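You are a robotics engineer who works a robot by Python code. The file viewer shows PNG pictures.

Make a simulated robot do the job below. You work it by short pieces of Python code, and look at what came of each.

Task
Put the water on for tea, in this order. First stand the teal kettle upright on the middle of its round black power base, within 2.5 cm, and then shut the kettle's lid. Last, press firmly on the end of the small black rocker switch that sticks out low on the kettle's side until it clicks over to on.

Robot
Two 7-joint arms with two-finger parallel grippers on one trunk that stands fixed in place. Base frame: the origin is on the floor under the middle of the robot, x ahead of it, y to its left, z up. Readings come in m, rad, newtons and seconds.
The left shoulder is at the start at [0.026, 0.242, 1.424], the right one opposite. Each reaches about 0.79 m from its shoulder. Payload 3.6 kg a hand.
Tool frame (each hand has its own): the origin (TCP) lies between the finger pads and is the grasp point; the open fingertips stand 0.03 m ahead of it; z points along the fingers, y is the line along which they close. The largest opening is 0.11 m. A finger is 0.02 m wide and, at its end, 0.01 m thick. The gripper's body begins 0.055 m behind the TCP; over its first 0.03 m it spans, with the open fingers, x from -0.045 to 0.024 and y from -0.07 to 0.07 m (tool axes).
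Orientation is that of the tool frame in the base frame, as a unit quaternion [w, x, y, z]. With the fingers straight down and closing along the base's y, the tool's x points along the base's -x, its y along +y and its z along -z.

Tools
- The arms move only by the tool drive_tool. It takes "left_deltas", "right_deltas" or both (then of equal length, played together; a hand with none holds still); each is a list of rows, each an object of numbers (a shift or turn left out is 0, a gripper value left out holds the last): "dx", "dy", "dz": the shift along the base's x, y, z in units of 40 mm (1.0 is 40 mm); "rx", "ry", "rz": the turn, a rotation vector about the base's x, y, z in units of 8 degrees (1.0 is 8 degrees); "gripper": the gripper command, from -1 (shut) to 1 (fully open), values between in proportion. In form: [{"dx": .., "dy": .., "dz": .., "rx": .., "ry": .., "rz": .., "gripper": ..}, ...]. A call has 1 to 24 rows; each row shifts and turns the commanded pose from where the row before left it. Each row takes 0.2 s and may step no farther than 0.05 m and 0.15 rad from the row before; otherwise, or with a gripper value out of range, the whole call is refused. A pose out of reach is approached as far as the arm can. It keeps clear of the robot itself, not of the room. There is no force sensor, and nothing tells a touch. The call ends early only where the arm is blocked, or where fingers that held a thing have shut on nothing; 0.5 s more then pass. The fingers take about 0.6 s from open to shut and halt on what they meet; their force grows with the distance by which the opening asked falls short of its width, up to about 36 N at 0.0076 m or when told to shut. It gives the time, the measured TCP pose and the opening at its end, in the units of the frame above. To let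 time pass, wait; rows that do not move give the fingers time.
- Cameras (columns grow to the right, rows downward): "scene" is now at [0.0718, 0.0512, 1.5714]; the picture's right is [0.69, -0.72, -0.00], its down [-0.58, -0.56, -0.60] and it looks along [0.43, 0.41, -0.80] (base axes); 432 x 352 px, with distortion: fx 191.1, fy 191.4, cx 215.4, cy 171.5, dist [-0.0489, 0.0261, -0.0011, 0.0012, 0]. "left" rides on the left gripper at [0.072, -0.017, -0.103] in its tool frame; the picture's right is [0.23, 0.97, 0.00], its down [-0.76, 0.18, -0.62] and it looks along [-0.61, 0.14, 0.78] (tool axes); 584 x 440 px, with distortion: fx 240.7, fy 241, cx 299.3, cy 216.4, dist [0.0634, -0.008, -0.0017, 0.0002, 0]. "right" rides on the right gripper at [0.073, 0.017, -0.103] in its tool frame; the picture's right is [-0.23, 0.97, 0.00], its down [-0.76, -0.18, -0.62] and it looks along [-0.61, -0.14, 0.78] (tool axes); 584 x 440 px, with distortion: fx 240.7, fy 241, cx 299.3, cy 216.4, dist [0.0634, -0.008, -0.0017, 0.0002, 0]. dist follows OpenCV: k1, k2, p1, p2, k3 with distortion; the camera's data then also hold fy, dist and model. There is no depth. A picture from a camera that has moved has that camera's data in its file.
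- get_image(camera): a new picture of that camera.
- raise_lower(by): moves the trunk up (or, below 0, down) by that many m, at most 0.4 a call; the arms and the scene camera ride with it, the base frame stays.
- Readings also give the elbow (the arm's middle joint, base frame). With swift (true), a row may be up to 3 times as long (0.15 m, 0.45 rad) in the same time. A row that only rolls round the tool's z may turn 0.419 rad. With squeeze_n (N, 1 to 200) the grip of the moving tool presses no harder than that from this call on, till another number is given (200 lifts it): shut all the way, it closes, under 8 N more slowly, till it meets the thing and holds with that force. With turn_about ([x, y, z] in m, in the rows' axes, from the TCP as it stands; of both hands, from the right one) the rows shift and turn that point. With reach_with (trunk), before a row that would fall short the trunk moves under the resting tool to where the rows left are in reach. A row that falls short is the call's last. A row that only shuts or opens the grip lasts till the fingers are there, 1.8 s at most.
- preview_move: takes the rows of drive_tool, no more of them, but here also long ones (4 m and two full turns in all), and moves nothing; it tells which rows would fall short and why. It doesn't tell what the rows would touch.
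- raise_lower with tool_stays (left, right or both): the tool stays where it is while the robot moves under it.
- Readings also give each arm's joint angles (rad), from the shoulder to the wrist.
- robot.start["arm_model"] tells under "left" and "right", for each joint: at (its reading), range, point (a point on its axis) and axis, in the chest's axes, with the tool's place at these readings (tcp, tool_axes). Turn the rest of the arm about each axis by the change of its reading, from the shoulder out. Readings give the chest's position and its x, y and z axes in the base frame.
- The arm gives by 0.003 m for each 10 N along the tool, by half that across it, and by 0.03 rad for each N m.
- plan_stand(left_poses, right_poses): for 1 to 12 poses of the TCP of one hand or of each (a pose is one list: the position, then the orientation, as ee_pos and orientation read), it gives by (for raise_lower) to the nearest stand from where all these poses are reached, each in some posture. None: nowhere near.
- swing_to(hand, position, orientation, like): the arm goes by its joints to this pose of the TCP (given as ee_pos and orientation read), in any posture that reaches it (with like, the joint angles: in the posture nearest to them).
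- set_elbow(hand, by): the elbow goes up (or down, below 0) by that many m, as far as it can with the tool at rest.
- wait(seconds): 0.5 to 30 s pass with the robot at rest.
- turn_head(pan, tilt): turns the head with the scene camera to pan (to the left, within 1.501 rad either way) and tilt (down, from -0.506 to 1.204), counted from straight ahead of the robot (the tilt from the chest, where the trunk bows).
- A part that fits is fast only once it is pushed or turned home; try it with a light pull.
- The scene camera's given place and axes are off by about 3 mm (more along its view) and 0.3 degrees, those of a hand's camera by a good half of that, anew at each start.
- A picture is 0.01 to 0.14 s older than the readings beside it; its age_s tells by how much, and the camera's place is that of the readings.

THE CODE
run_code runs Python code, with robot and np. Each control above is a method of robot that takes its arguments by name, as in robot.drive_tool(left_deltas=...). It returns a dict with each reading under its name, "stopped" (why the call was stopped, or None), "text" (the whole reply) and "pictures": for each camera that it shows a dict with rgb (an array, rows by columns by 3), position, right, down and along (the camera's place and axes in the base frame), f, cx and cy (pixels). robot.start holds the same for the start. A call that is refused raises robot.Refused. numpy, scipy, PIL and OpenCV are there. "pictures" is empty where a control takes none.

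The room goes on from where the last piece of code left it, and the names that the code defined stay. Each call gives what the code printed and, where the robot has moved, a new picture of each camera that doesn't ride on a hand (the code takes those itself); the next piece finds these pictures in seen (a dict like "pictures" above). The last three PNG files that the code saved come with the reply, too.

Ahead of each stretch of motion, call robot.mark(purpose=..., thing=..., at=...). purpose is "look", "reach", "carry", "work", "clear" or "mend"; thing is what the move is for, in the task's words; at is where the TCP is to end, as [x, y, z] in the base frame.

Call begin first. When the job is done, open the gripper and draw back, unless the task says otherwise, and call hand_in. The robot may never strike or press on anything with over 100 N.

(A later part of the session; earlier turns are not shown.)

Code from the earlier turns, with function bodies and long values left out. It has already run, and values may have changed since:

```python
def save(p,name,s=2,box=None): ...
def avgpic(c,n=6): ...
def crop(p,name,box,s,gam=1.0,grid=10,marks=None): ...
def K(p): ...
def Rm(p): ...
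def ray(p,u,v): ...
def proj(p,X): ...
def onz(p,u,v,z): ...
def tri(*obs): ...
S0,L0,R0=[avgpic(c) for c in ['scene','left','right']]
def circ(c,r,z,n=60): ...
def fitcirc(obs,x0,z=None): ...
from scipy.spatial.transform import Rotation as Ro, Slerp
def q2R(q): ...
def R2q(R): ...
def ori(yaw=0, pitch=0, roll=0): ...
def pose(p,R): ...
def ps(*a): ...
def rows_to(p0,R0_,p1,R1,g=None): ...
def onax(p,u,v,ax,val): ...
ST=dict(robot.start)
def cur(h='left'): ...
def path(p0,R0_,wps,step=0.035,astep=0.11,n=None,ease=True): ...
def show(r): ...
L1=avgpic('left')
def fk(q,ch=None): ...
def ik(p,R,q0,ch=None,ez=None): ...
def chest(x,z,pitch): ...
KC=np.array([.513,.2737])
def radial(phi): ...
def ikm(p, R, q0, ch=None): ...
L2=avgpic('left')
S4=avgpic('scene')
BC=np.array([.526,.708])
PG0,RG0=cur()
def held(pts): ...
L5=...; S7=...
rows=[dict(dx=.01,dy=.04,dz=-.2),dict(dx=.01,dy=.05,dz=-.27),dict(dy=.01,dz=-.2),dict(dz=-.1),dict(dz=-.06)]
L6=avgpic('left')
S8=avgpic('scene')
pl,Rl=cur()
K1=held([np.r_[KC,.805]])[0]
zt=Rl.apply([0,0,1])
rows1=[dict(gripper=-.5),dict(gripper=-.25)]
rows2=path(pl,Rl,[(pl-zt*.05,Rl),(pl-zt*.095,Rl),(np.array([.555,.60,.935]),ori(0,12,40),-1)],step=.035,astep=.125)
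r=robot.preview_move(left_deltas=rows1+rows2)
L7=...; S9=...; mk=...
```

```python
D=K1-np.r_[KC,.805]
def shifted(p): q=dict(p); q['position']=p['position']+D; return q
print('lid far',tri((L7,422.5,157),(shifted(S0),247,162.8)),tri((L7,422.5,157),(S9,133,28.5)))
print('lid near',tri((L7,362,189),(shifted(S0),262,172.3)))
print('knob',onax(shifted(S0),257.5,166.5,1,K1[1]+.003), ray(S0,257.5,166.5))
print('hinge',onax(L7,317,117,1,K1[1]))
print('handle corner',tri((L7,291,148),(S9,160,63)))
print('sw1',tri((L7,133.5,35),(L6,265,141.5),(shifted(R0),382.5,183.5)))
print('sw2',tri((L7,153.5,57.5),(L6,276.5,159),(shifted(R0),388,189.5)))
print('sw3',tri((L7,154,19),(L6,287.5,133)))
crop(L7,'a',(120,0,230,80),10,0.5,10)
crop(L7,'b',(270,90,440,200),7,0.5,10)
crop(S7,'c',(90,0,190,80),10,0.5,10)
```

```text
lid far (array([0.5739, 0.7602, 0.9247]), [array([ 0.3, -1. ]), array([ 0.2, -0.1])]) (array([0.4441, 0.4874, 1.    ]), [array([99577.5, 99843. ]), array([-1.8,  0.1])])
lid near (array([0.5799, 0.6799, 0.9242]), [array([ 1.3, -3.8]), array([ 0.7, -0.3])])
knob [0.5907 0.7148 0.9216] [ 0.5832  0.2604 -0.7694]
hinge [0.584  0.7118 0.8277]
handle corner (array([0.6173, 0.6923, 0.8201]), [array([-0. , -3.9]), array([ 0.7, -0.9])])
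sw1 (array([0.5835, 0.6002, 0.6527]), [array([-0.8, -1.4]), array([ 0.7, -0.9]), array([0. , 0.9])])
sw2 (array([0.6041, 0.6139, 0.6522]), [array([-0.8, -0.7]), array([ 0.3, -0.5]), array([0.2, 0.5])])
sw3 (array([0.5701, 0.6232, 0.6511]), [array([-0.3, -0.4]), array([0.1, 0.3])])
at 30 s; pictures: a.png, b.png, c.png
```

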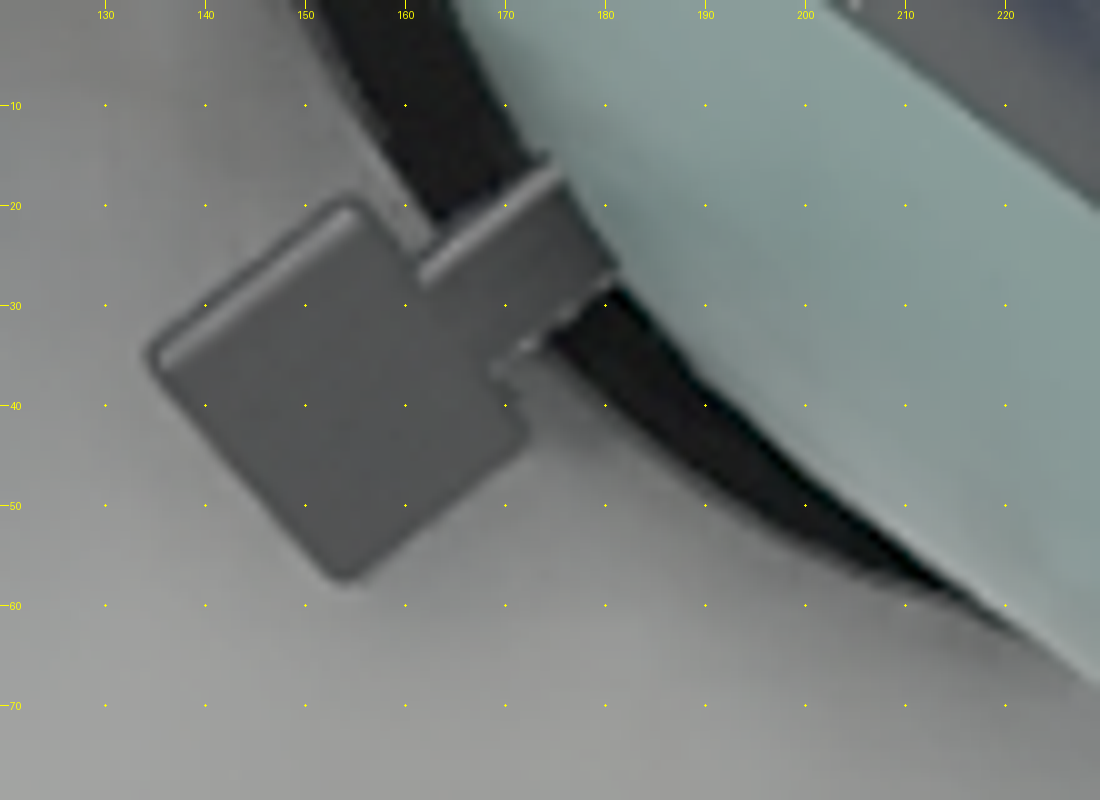

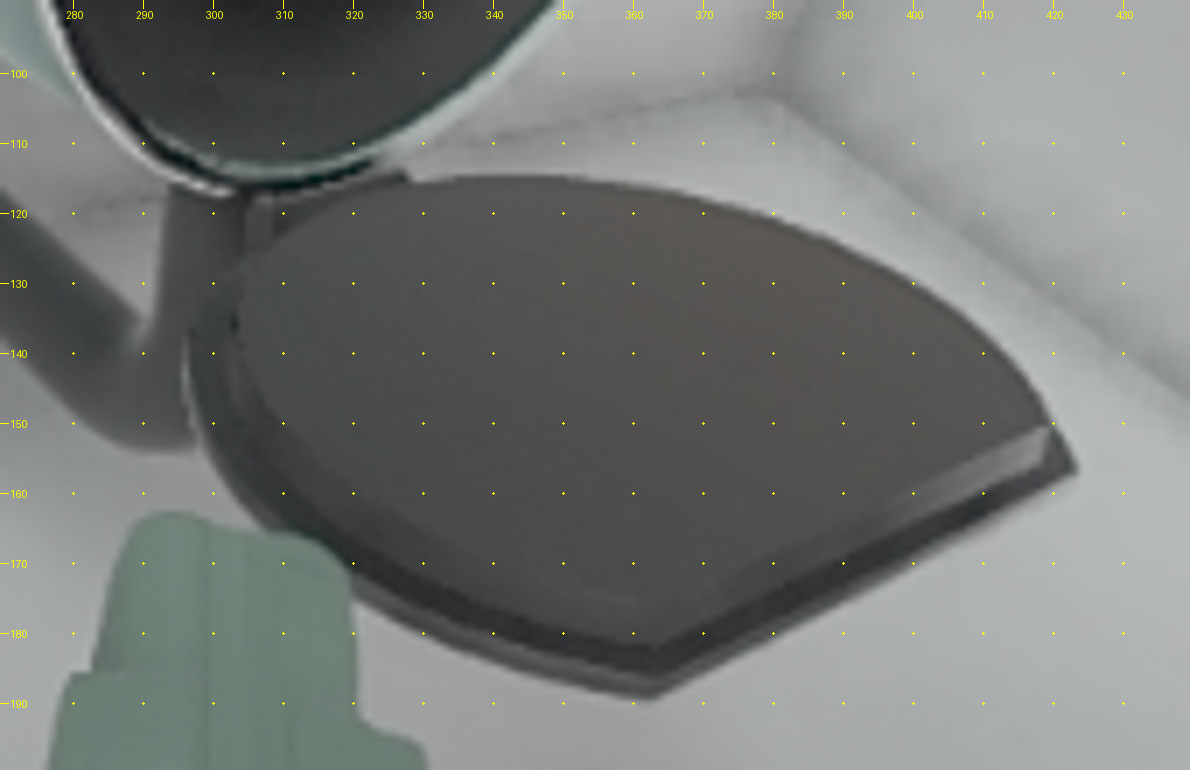

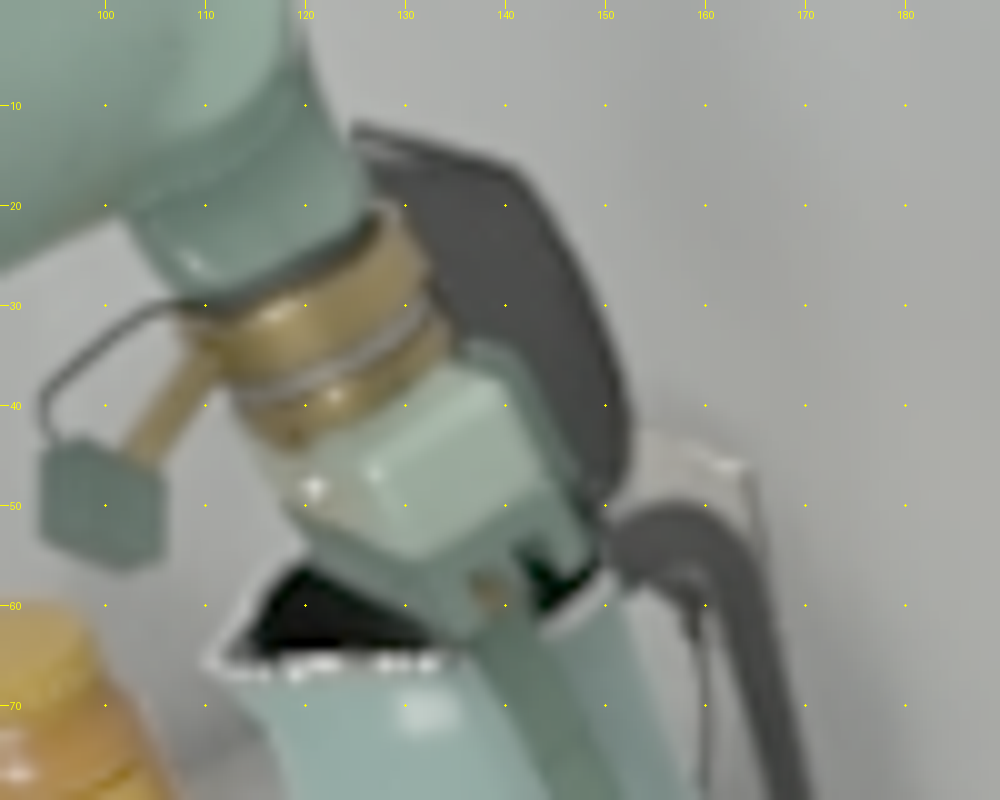

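```python
H=np.array([.587,.683,.826])
def tcp(T,R): return np.array(T)-R.apply([0,0,.03])
def arc(th,rho=.075,h=.02):
    t=np.radians(th); return H+rho*np.array([-np.cos(t),0,np.sin(t)])+h*np.array([np.sin(t),0,np.cos(t)])
pl,Rl=cur(); RL=ori(0,12,40)
wA=[(tcp([.612,.634,.908],RL),RL),(tcp([.619,.683,.904],RL),RL)]
rowsA=path(pl,Rl,wA,step=.03,n=5)
wB=[]
for th,ro in [(80,39),(60,36),(40,33),(20,30),(0,27)]:
    R=ori(0,12,ro); wB.append((tcp(arc(th),R),R))
rowsB=path(wA[-1][0],RL,wB,step=.018)
r=robot.preview_move(left_deltas=rowsA+rowsB);print(len(rowsA),len(rowsB),r['text'])
if 'every row' in r['text']:
    robot.mark(purpose='reach',thing="kettle's lid",at=wA[-1][0].tolist())
    show(robot.drive_tool(left_deltas=rowsA))
    L8=avgpic('left',3)
    crop(L8,'a',(0,0,584,290),2.2,0.6,20,[(circ(K1,.0585,K1[2],40),'red')])
```

```text
5 10 every row is in reach
clock: 31.5
left_ee_pos: [0.6129, 0.6641, 0.927]
left_orientation: [0.095, 0.038, 0.936, 0.337]
left_grip_width: 0.0
left_joint angles: [1.981, 1.187, -1.332, 1.211, 1.424, -1.916, 0.463]
left_elbow: [0.2933, 0.5216, 0.9984]
right_ee_pos: [0.1904, -0.2701, 0.5483]
right_orientation: [0.0, 0.001, 1.0, -0.001]
right_grip_width: 0.1102
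right_joint angles: [-0.058, 1.187, -0.918, 2.47, 0.62, -1.492, 1.714]
right_elbow: [0.1098, -0.5199, 0.8528]
left joints allow a turn about the tool's z of: [3.316, -2.443]
trunk travel left (down, up): [-0.108, 0.655]
chest position: [0.1327, 0.0002, 0.9953]
chest axes: [[0.9301, -0.0001, -0.3672], [0.0001, 1.0, -0.0001], [0.3672, 0.0001, 0.9301]]
head pan, tilt: [0.764, 0.934]
at 31 s; pictures: scene, a.png
```

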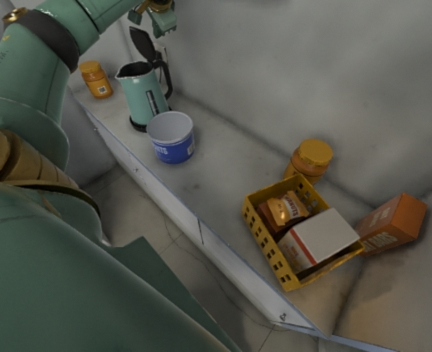

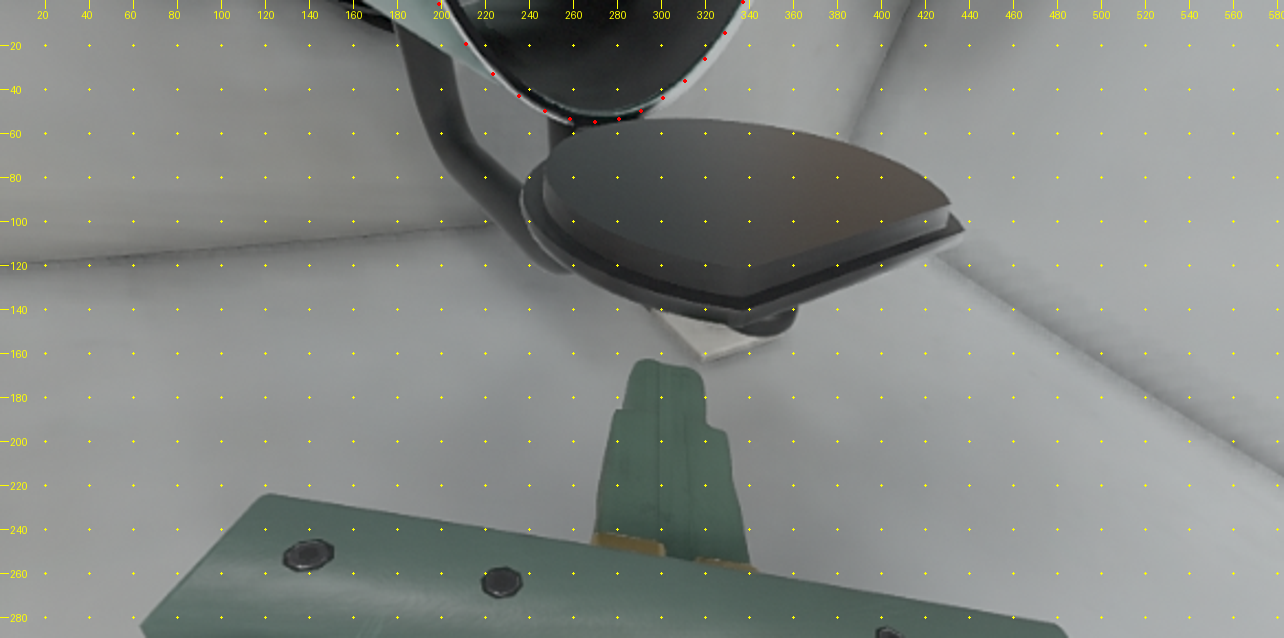

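```python
a=tri((L7,423,157),(L8,437.5,104));b=tri((L7,362.5,189),(L8,339,146));print(a,b)
print('knob',tri((L8,348,145),(shifted(S0),257.5,166.5)))
robot.mark(purpose='work',thing="kettle's lid",at=wB[-1][0].tolist())
show(robot.drive_tool(left_deltas=rowsB))
L9=avgpic('left');S10=avgpic('scene')
mk=[(circ(K1,.0585,K1[2],40),'red'),(circ(BC,.09,.63,60),'magenta')]
crop(L9,'a',(100,0,500,290),3,0.6,20,mk)
crop(S10,'b',(95,10,215,145),8,0.6,10,mk)
print(wB[-1][0])
```

```text
(array([0.5681, 0.7485, 0.9296]), [array([1.2, 0.1]), array([-2.,  0.])]) (array([0.5814, 0.6803, 0.926 ]), [array([ 1.9, -1. ]), array([-3.1,  2. ])])
knob (array([0.6027, 0.72  , 0.9062]), [array([ 0. , -0.5]), array([ 0.1, -0. ])])
clock: 33.9
left_ee_pos: [0.5062, 0.6699, 0.8719]
left_orientation: [0.099, 0.027, 0.967, 0.233]
left_grip_width: 0.0
left_joint angles: [1.861, 1.56, -1.323, 1.55, 1.677, -1.819, 0.482]
left_elbow: [0.1806, 0.5537, 0.9945]
right_ee_pos: [0.1905, -0.27, 0.5483]
right_orientation: [0.0, 0.001, 1.0, -0.001]
right_grip_width: 0.1102
right_joint angles: [-0.058, 1.187, -0.918, 2.47, 0.62, -1.492, 1.714]
right_elbow: [0.1098, -0.5199, 0.8528]
left joints allow a turn about the tool's z of: [3.491, -2.443]
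trunk travel left (down, up): [-0.108, 0.655]
chest position: [0.1328, 0.0002, 0.9952]
chest axes: [[0.9301, 0.0, -0.3673], [0.0, 1.0, -0.0001], [0.3673, 0.0001, 0.9301]]
head pan, tilt: [0.764, 0.934]
[0.5058 0.6697 0.8721]
at 34 s; pictures: scene, a.png, b.png
```

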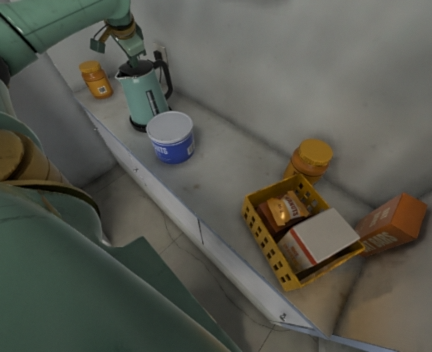

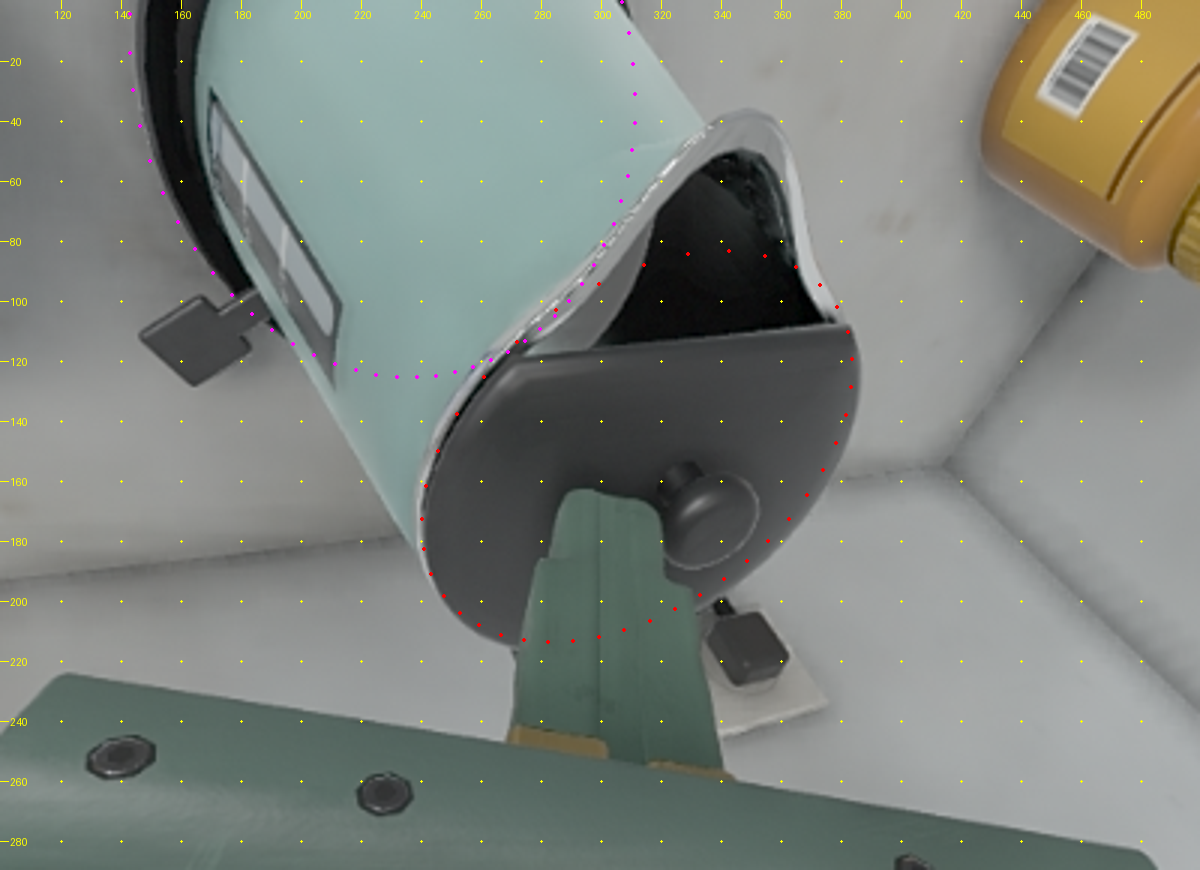

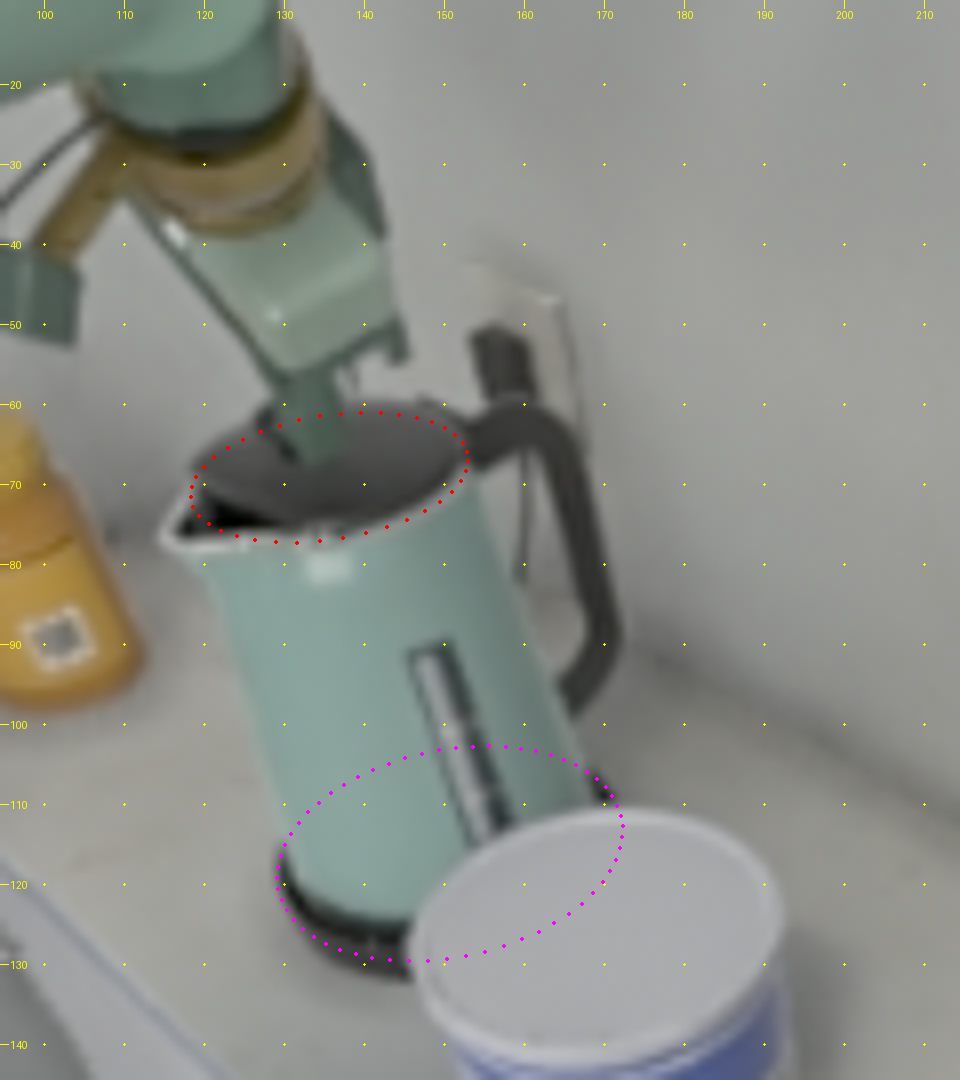

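```python
pl,Rl=cur()
robot.mark(purpose='work',thing="kettle's lid",at=(pl+[0,0,-.015]).tolist())
show(robot.drive_tool(left_deltas=[dict(dz=-.17),dict(dz=-.13),dict(dz=-.075)]))
print(cur()[0]-pl)
L10=avgpic('left');S11=avgpic('scene')
crop(L9,'a',(220,70,400,220),6,0.6,20,mk)
crop(L10,'b',(220,70,400,220),6,0.6,20,mk)
crop(S11,'c',(95,10,215,145),8,0.6,10,mk)
```

```text
clock: 34.7
left_ee_pos: [0.505, 0.6695, 0.8603]
left_orientation: [0.1, 0.027, 0.967, 0.234]
left_grip_width: 0.0
left_joint angles: [1.834, 1.566, -1.339, 1.557, 1.651, -1.766, 0.476]
left_elbow: [0.1827, 0.5562, 0.9906]
right_ee_pos: [0.1902, -0.2702, 0.5482]
right_orientation: [0.0, 0.001, 1.0, -0.001]
right_grip_width: 0.1102
right_joint angles: [-0.056, 1.187, -0.918, 2.47, 0.62, -1.492, 1.712]
right_elbow: [0.1098, -0.5199, 0.8528]
left joints allow a turn about the tool's z of: [3.491, -2.443]
trunk travel left (down, up): [-0.108, 0.655]
chest position: [0.1323, -0.0002, 0.9954]
chest axes: [[0.9303, 0.0002, -0.3667], [-0.0001, 1.0, 0.0004], [0.3667, -0.0003, 0.9303]]
head pan, tilt: [0.764, 0.934]
[-0.0012 -0.0004 -0.0116]
at 35 s; pictures: scene, a.png, b.png, c.png
```

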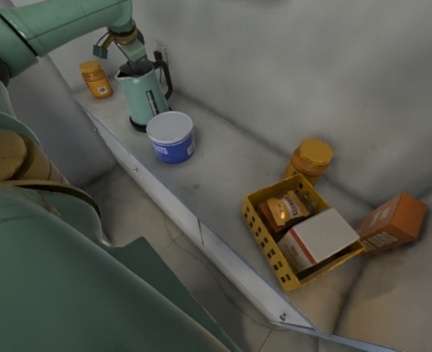

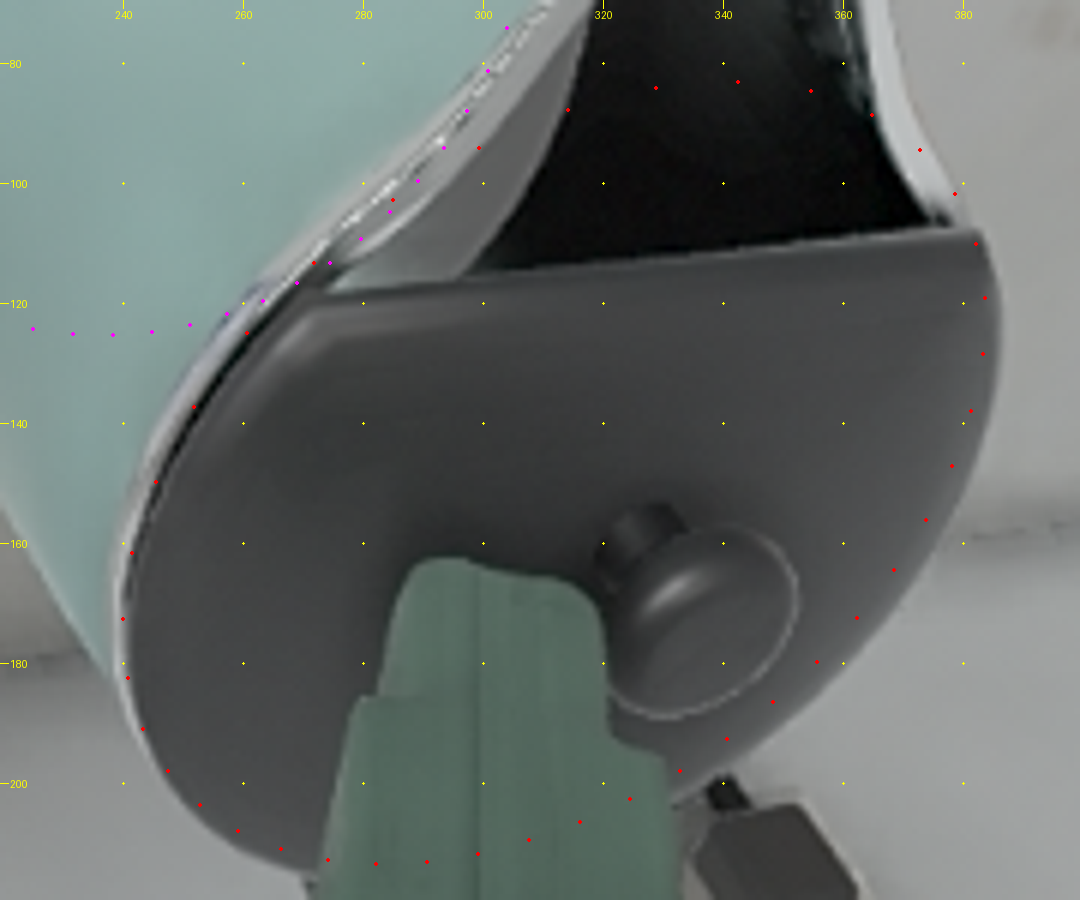

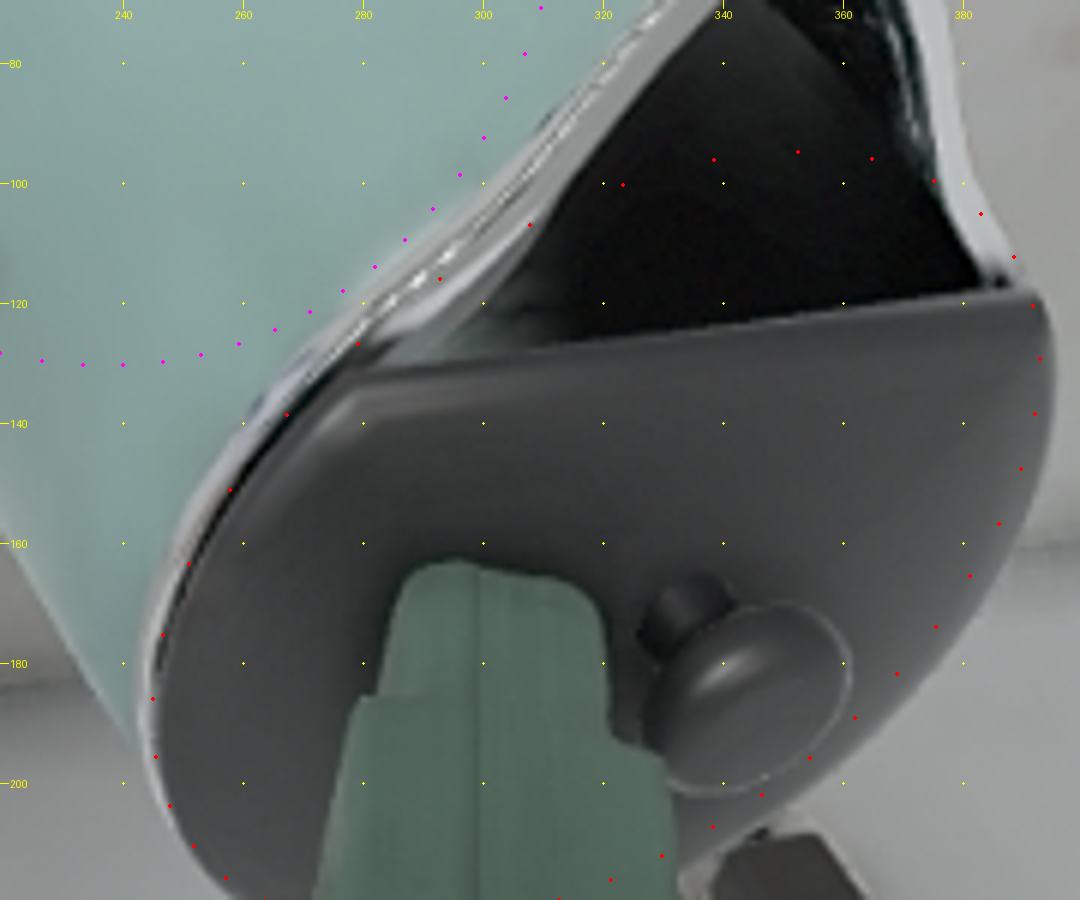

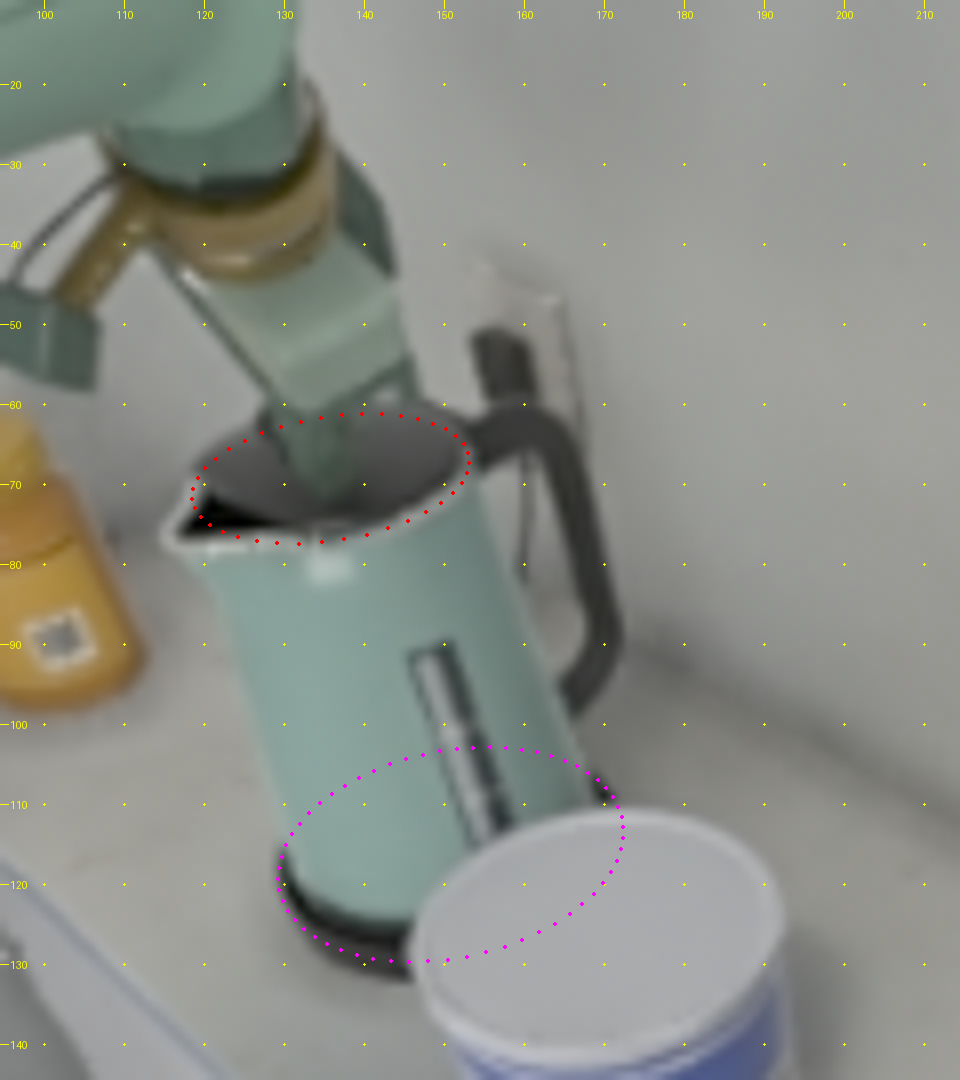

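```python
tinL6=[(100,120),(140,126),(170,113),(186,80),(187,40),(184,5)]
tinL5=[(100,84),(130,103),(165,109),(195,96),(210,60),(212,15)]
tinL1=[(473,130),(482,156),(515,166),(555,155),(490,85),(530,47),(570,27)]
tinL0=[(294,205),(300.5,221.5),(326,231.5),(350,223.5),(363.5,203),(354,183),(330,175.5),(306,183.5)]
tx,e=fitcirc([(L6,tinL6),(L5,tinL5),(L1,tinL1),(L0,tinL0)],[.48,.5,.07,.72]);print(tx,e)
# hand geometry in the tool frame, from its own camera
pl,Rl=cur()
T0=dict(L10);T0['position']=Rl.inv().apply(L10['position']-pl)
for k in('right','down','along'):T0[k]=Rl.inv().apply(L10[k])
print(T0['position'])
print('housing',[onax(T0,u,v,0,.024) for u,v in [(123,224),(483,283),(65,283),(525,344)]],[onax(T0,u,v,2,-.055) for u,v in [(123,224),(483,283)]])
print('tips',[onax(T0,u,v,0,.01) for u,v in [(287,164),(318,169),(278,186),(329,196)]])
mk2=[(circ(tx,tx[2],tx[3],80),'red')]
crop(L6,'a',(0,0,330,200),3.5,0.8,20,mk2)
crop(S11,'b',(80,0,215,170),6,0.6,10,mk2+[([L10['position']],'cyan')])
crop(S4,'c',(170,20,290,150),8,0.6,10,[([L2['position']],'cyan')])
```

```text
[0.4834 0.4936 0.0716 0.717 ] [ 3.5  0.8 -1.4 -1.3  0.6  4.2 -1.8  1.4 -0.3 -1.7 -2.4  0.5 -0.7  1.8
  1.8 -2.6 -0.3 -0.7 -1.5 -0.4 -0.5 -0.1 -1.   1.3  0.4  0.2  0.3]
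[ 0.0717 -0.0165 -0.103 ]
housing [array([ 0.024 , -0.0494, -0.057 ]), array([ 0.024 ,  0.0506, -0.0576]), array([ 0.024, -0.05 , -0.074]), array([ 0.024 ,  0.0496, -0.0748])] [array([ 0.0219, -0.0509, -0.055 ]), array([ 0.0213,  0.0543, -0.055 ])]
tips [array([ 0.01  , -0.0092,  0.0218]), array([0.01  , 0.009 , 0.0238]), array([ 0.01  , -0.0127, -0.003 ]), array([ 0.01 ,  0.013, -0.003])]
at 35 s; pictures: a.png, b.png, c.png
```

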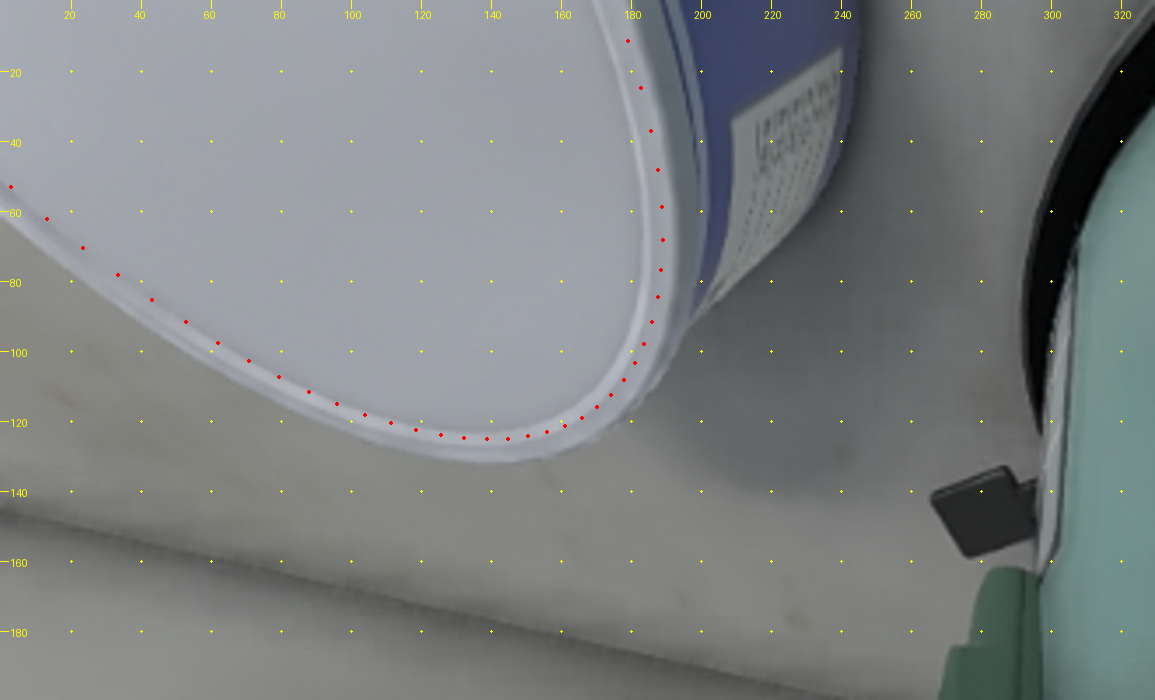

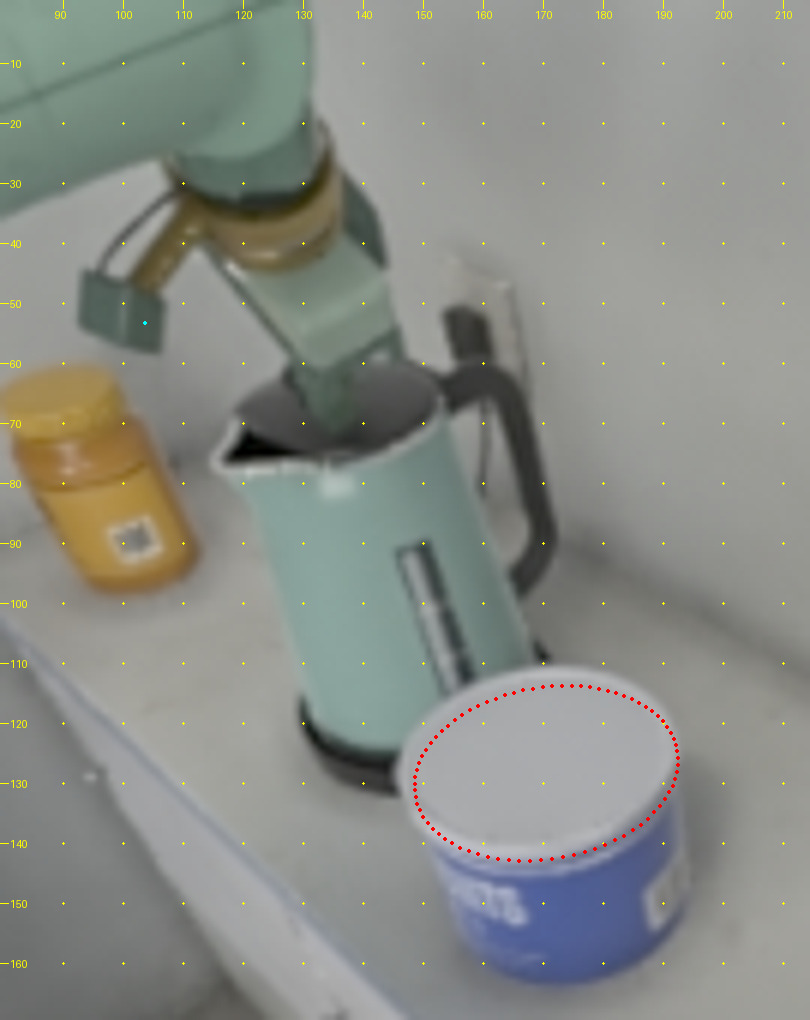

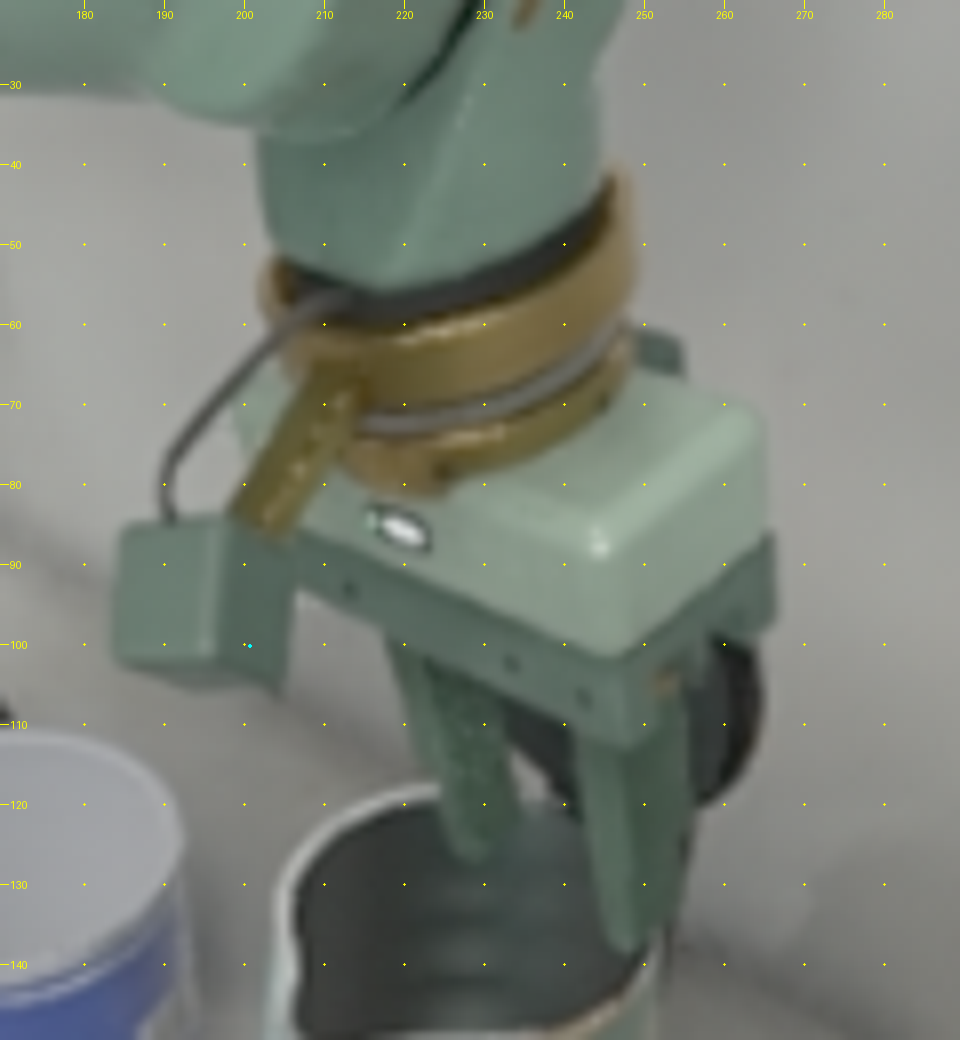

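```python
def boxpts(x,y,z,n=(7,11,4)): return np.array(np.meshgrid(np.linspace(*x,n[0]),np.linspace(*y,n[1]),np.linspace(*z,n[2]))).reshape(3,-1).T
camb=T0['position']+boxpts((-.014,.014),(-.014,.014),(-.026,.002),(3,3,3))@Rm(T0)
HP=np.vstack([boxpts((-.045,.026),(-.053,.053),(-.115,-.055)),camb,circ([0,0],.045,-.13,16),circ([0,0],.05,-.19,16),boxpts((-.01,.01),(-.015,.015),(-.055,-.02),(2,2,3))])
def clear(p,R):
    X=R.apply(HP)+p
    def cyl(c,r,top):
        a=np.linalg.norm(X[:,:2]-c,axis=1)-r;b=X[:,2]-top
        return np.min(np.where((a>0)&(b>0),np.hypot(a,b),np.maximum(a,b)))
    rk=np.clip(.0595+(.821-X[:,2])*.14,.0595,.081)
    hd=np.min(np.linalg.norm(X-np.clip(X,[.58,.715,.69],[.64,.715,.81]),axis=1))-.012
    return np.array([cyl([.483,.494],.076,.72),min(cyl(K1[:2],rk,.832),cyl([.508,.712],.012,.852)),hd,.733-X[:,0].max()])
print(tri((L7,134,35),(L9,146,111),(L6,265,141.5)),tri((L7,153.5,57.5),(L9,164,128.5),(L6,276.5,159)),tri((L7,154.5,19.3),(L9,166.5,98),(L6,287.5,133)),tri((L7,172.5,43),(L9,183,116)))
SW=np.array([.589,.616,.652])
sh=fk(np.array(ST['left_joint angles']))[2][1]
res=[]
for yaw in range(-40,150,10):
    best=None
    for pi in range(-15,36,5):
        for ro in range(-30,36,5):
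            R=ori(yaw,pi,ro); zt=R.apply([0,0,1])
            p=tcp(SW-[0,0,.016],R); d=np.linalg.norm(p-.19*zt-sh)
            if d>.565: continue
            c=np.minimum(clear(p,R),clear(p+[0,0,.03],R))
            if best is None or c.min()>best[0]: best=(c.min(),yaw,pi,ro,round(d,3),c)
    print(best)
```

```text
(array([0.583 , 0.6008, 0.6542]), [array([-0.3, -1.2]), array([-0.7,  1.6]), array([ 0.9, -0.4])]) (array([0.6037, 0.6142, 0.6533]), [array([-0.2, -0.6]), array([-0.1,  0.7]), array([ 0.3, -0.2])]) (array([0.5698, 0.6236, 0.6506]), [array([-0.6, -1.2]), array([-0.1,  1.2]), array([ 0.6, -0.1])]) (array([0.5904, 0.6375, 0.6496]), [array([-0.7, -0.8]), array([0.6, 0.6])])
(np.float64(0.011195226837056552), -40, -10, 10, np.float64(0.565), array([0.0184, 0.0112, 0.0518, 0.0723]))
(np.float64(0.012415567785808587), -30, -5, 10, np.float64(0.565), array([0.0162, 0.0124, 0.0456, 0.0797]))
(np.float64(0.008874097360011806), -20, -5, 15, np.float64(0.557), array([0.0089, 0.0113, 0.0537, 0.0846]))
(np.float64(0.012133433557860604), -10, -10, 25, np.float64(0.56), array([0.0121, 0.0279, 0.0745, 0.0731]))
(np.float64(0.01778255211254097), 0, -5, 25, np.float64(0.559), array([0.0178, 0.0239, 0.0731, 0.075 ]))
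(np.float64(0.014760557799795682), 10, 0, 20, np.float64(0.562), array([0.0203, 0.0148, 0.0588, 0.0817]))
(np.float64(0.013460920936083753), 20, 5, 20, np.float64(0.556), array([0.0135, 0.018 , 0.0559, 0.0794]))
(np.float64(0.011308181615455992), 30, 10, 15, np.float64(0.55), array([0.0113, 0.0129, 0.0484, 0.081 ]))
(np.float64(0.011308181615455881), 40, 10, 15, np.float64(0.559), array([0.0113, 0.0135, 0.0469, 0.0714]))
(np.float64(0.005316321454851766), 50, 15, 15, np.float64(0.553), array([0.0053, 0.0123, 0.0532, 0.0709]))
(np.float64(0.00132619444872209), 60, 15, 10, np.float64(0.557), array([0.0104, 0.0013, 0.0515, 0.073 ]))
(np.float64(0.01529539455533191), 70, 25, 20, np.float64(0.564), array([0.0153, 0.0277, 0.0768, 0.0559]))
(np.float64(0.011434727403825125), 80, 25, 10, np.float64(0.556), array([0.0114, 0.0185, 0.0791, 0.0704]))
(np.float64(0.007841704592690084), 90, 20, 0, np.float64(0.551), array([0.0078, 0.0111, 0.0738, 0.091 ]))
(np.float64(0.00950597531228798), 100, 20, 0, np.float64(0.562), array([0.0095, 0.0199, 0.0648, 0.079 ]))
(np.float64(0.010173761682269182), 110, 15, -5, np.float64(0.559), array([0.0102, 0.0173, 0.0516, 0.0753]))
(np.float64(0.008936516648493893), 120, 10, -10, np.float64(0.551), array([0.0089, 0.012 , 0.0433, 0.0727]))
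(np.float64(0.015276342094236802), 130, 15, -10, np.float64(0.561), array([0.0153, 0.0202, 0.0475, 0.0489]))
(np.float64(0.010161775945568385), 140, 20, -15, np.float64(0.564), array([0.0102, 0.0256, 0.0582, 0.0324]))
at 35 s; pictures: none, as the robot has not moved
```

```python
SW=np.array([.5895,.620,.653])
RS=ori(4,-2,23)
print(clear(tcp(SW-[0,0,.016],RS),RS),clear(tcp(SW,RS),RS))
pl,Rl=cur()
R1=ori(1,9,26);R2=ori(3,3,24)
wps=[(pl+[.003,-.012,.016],Rl),(tcp([.548,.628,.842],R1),R1),(tcp([.585,.603,.77],R2),R2),(tcp(SW+[0,-.003,.05],RS),RS),(tcp(SW+[0,0,.016],RS),RS)]
rows=path(pl,Rl,wps,step=.032)
p,R=pl.copy(),Rl
for w in rows:
    p=p+.04*np.array([w['dx'],w['dy'],w['dz']]);R=Ro.from_rotvec(np.radians(8)*np.array([w['rx'],w['ry'],w['rz']]))*R
    T=p+R.apply([0,0,.03]);print(T,round(np.linalg.norm(T[:2]-K1[:2]),3),clear(p,R))
print(robot.preview_move(left_deltas=rows+[dict(dz=-1)])['text'])
```

```text
[0.0198 0.0159 0.0635 0.08  ] [0.0228 0.0182 0.0635 0.08  ]
[0.5122 0.6772 0.8448] 0.038 [0.1717 0.0509 0.1084 0.194 ]
[0.5182 0.6623 0.8497] 0.05 [0.1749 0.0604 0.1151 0.1871]
[0.5378 0.6377 0.8455] 0.075 [0.1661 0.0667 0.1177 0.1643]
[0.5548 0.6224 0.8369] 0.094 [0.1572 0.0667 0.1183 0.1437]
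[0.57   0.6113 0.8142] 0.109 [0.1363 0.0615 0.113  0.1243]
[0.5818 0.6042 0.7846] 0.121 [0.1104 0.0628 0.1087 0.1085]
[0.5867 0.6041 0.7573] 0.123 [0.0887 0.0463 0.0943 0.0991]
[0.5892 0.6113 0.7291] 0.118 [0.0681 0.0348 0.0758 0.088 ]
[0.5895 0.6173 0.7005] 0.113 [0.0445 0.0273 0.0662 0.08  ]
[0.5895 0.6194 0.6791] 0.112 [0.0285 0.0224 0.0641 0.08  ]
[0.5895 0.62   0.669 ] 0.111 [0.0239 0.0204 0.0635 0.08  ]
every row is in reach
at 35 s; pictures: scene
```

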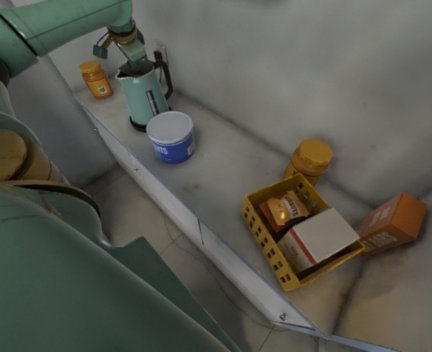

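```python
robot.mark(purpose='reach',thing='rocker switch',at=wps[-1][0].tolist())
r=robot.drive_tool(left_deltas=rows[:3])
L11=robot.get_image(camera='left')['pictures']['left']
if not r['stopped']:
    show(robot.drive_tool(left_deltas=rows[3:]))
else: show(r)
L12=avgpic('left');S12=avgpic('scene')
PAD=np.array([[.583,.6008,.654],[.6037,.6142,.654],[.5698,.6236,.650],[.5904,.6375,.650]])
pl,Rl=cur();tipc=pl+Rl.apply(boxpts((-.01,.01),(-.009,.009),(.03,.03),(2,2,1)))
print(pl-wps[-1][0],tipc)
sh_=tipc.copy();sh_[:,2]=.653
crop(L11,'a',(200,0,440,200),4.5,0.6,20,mk)
crop(L12,'b',(150,40,480,290),3.5,0.6,20,[(PAD,'red'),(sh_,'cyan'),(tipc,'lime')])
```

```text
clock: 37.9
left_ee_pos: [0.5941, 0.6091, 0.6938]
left_orientation: [-0.026, -0.038, 0.98, 0.196]
left_grip_width: 0.0
left_joint angles: [1.674, 1.045, -1.534, 1.009, 1.667, -1.676, 0.63]
left_elbow: [0.3242, 0.4987, 0.9362]
right_ee_pos: [0.1906, -0.27, 0.5482]
right_orientation: [0.0, 0.001, 1.0, -0.001]
right_grip_width: 0.1102
right_joint angles: [-0.058, 1.189, -0.918, 2.473, 0.62, -1.494, 1.716]
right_elbow: [0.1097, -0.5233, 0.8543]
left joints allow a turn about the tool's z of: [3.491, -2.269]
trunk travel left (down, up): [-0.108, 0.655]
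chest position: [0.1337, -0.0008, 0.9946]
chest axes: [[0.9295, 0.0, -0.3687], [0.0, 1.0, 0.0], [0.3687, 0.0, 0.9295]]
head pan, tilt: [0.764, 0.934]
[ 0.0027  0.0007 -0.0028] [[0.6027 0.6131 0.6623]
 [0.5827 0.6114 0.663 ]
 [0.6015 0.6297 0.6693]
 [0.5816 0.628  0.67  ]]
at 38 s; pictures: scene, a.png, b.png
```

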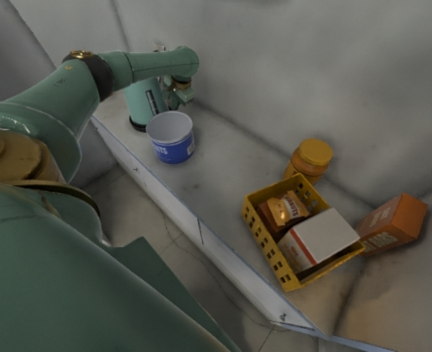

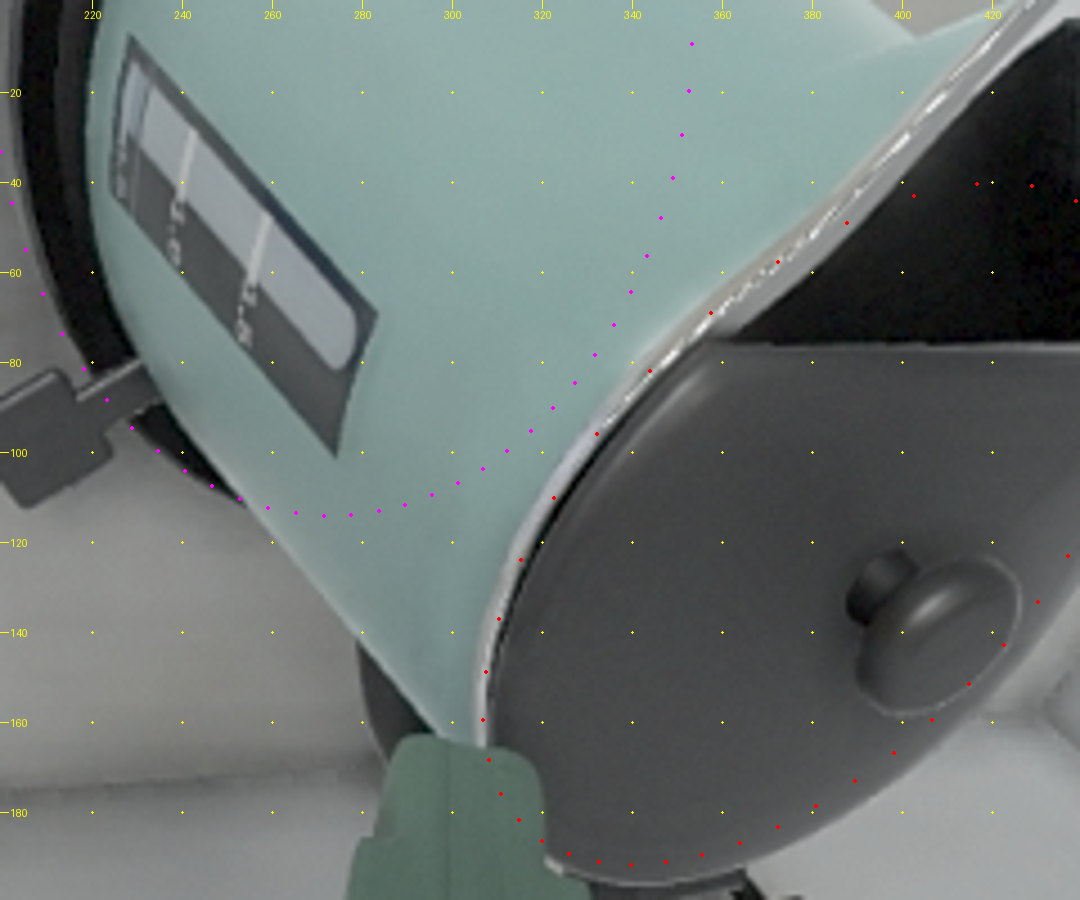

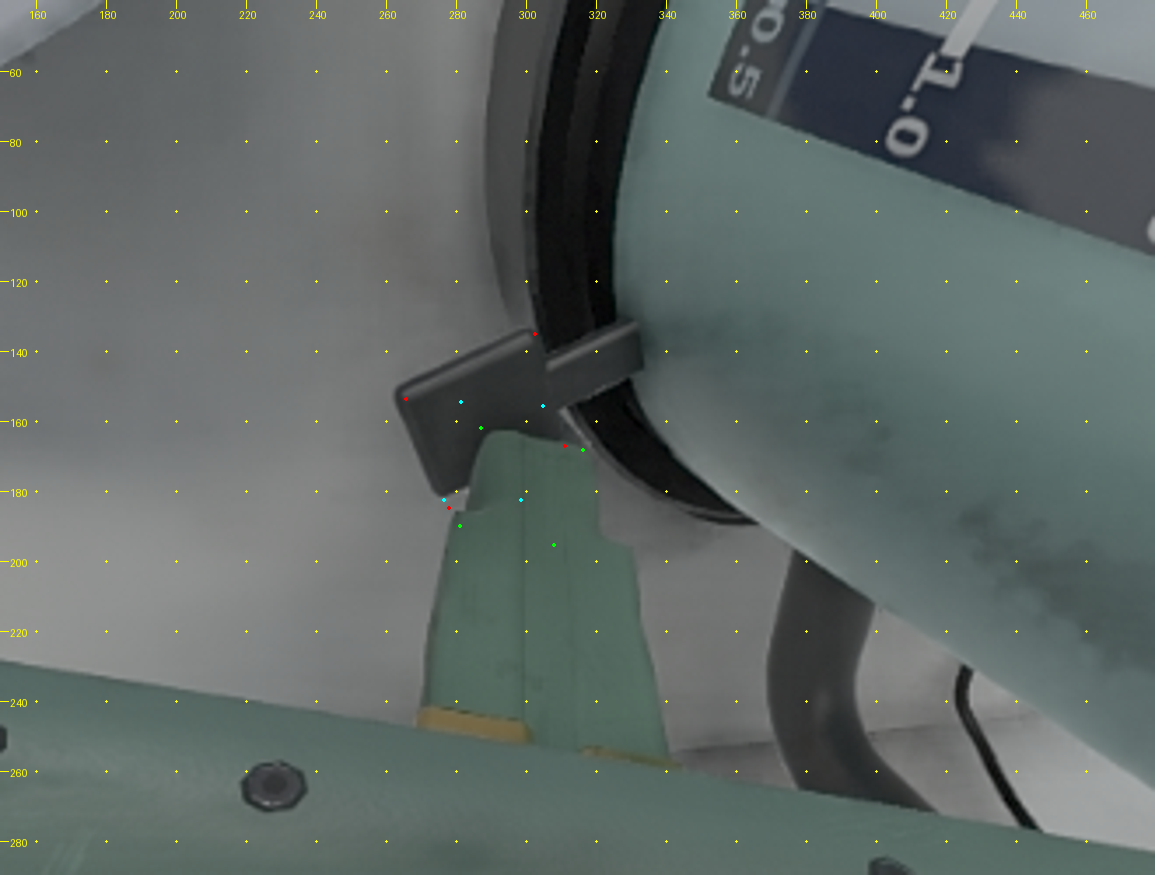

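```python
PS0,Rl=cur()
robot.mark(purpose='work',thing='rocker switch',at=(PS0+[-.004,-.001,-.021]).tolist())
show(robot.drive_tool(left_deltas=[dict(dx=-.1,dy=-.025,dz=-.17),dict(dz=-.15),dict(dz=-.12),dict(dz=-.085)]))
print(cur()[0]-PS0)
L13=avgpic('left');S13=avgpic('scene')
def onk(p,u,v):
    d=ray(p,u,v);ts=np.linspace(0.02,.3,3000);X=p['position']+ts[:,None]*d
    return X[np.argmax(np.linalg.norm(X[:,:2]-K1[:2],axis=1)<np.clip(.0585+(.821-X[:,2])*.14,0,.079))]
KF=np.array([onk(L12,351.5,67),onk(L12,408,78.5),onk(L12,331,131)])
mk3=[(PAD,'red'),(KF,'lime')]
crop(L13,'a',(150,40,480,290),3.5,0.6,20,mk3)
crop(S13,'b',(95,30,215,165),8,0.6,10,mk)
```

```text
clock: 39.1
left_ee_pos: [0.589, 0.6079, 0.6727]
left_orientation: [-0.025, -0.037, 0.98, 0.195]
left_grip_width: 0.0
left_joint angles: [1.628, 1.038, -1.534, 1.002, 1.642, -1.62, 0.625]
left_elbow: [0.3283, 0.4947, 0.9303]
right_ee_pos: [0.1905, -0.2699, 0.5483]
right_orientation: [0.0, 0.001, 1.0, -0.001]
right_grip_width: 0.1102
right_joint angles: [-0.058, 1.189, -0.918, 2.473, 0.62, -1.494, 1.716]
right_elbow: [0.1097, -0.5233, 0.8543]
left joints allow a turn about the tool's z of: [3.491, -2.269]
trunk travel left (down, up): [-0.108, 0.655]
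chest position: [0.1334, -0.0007, 0.9947]
chest axes: [[0.9297, 0.0, -0.3684], [0.0, 1.0, -0.0001], [0.3684, 0.0001, 0.9297]]
head pan, tilt: [0.764, 0.934]
[-0.0051 -0.0012 -0.0211]
at 39 s; pictures: scene, a.png, b.png
```

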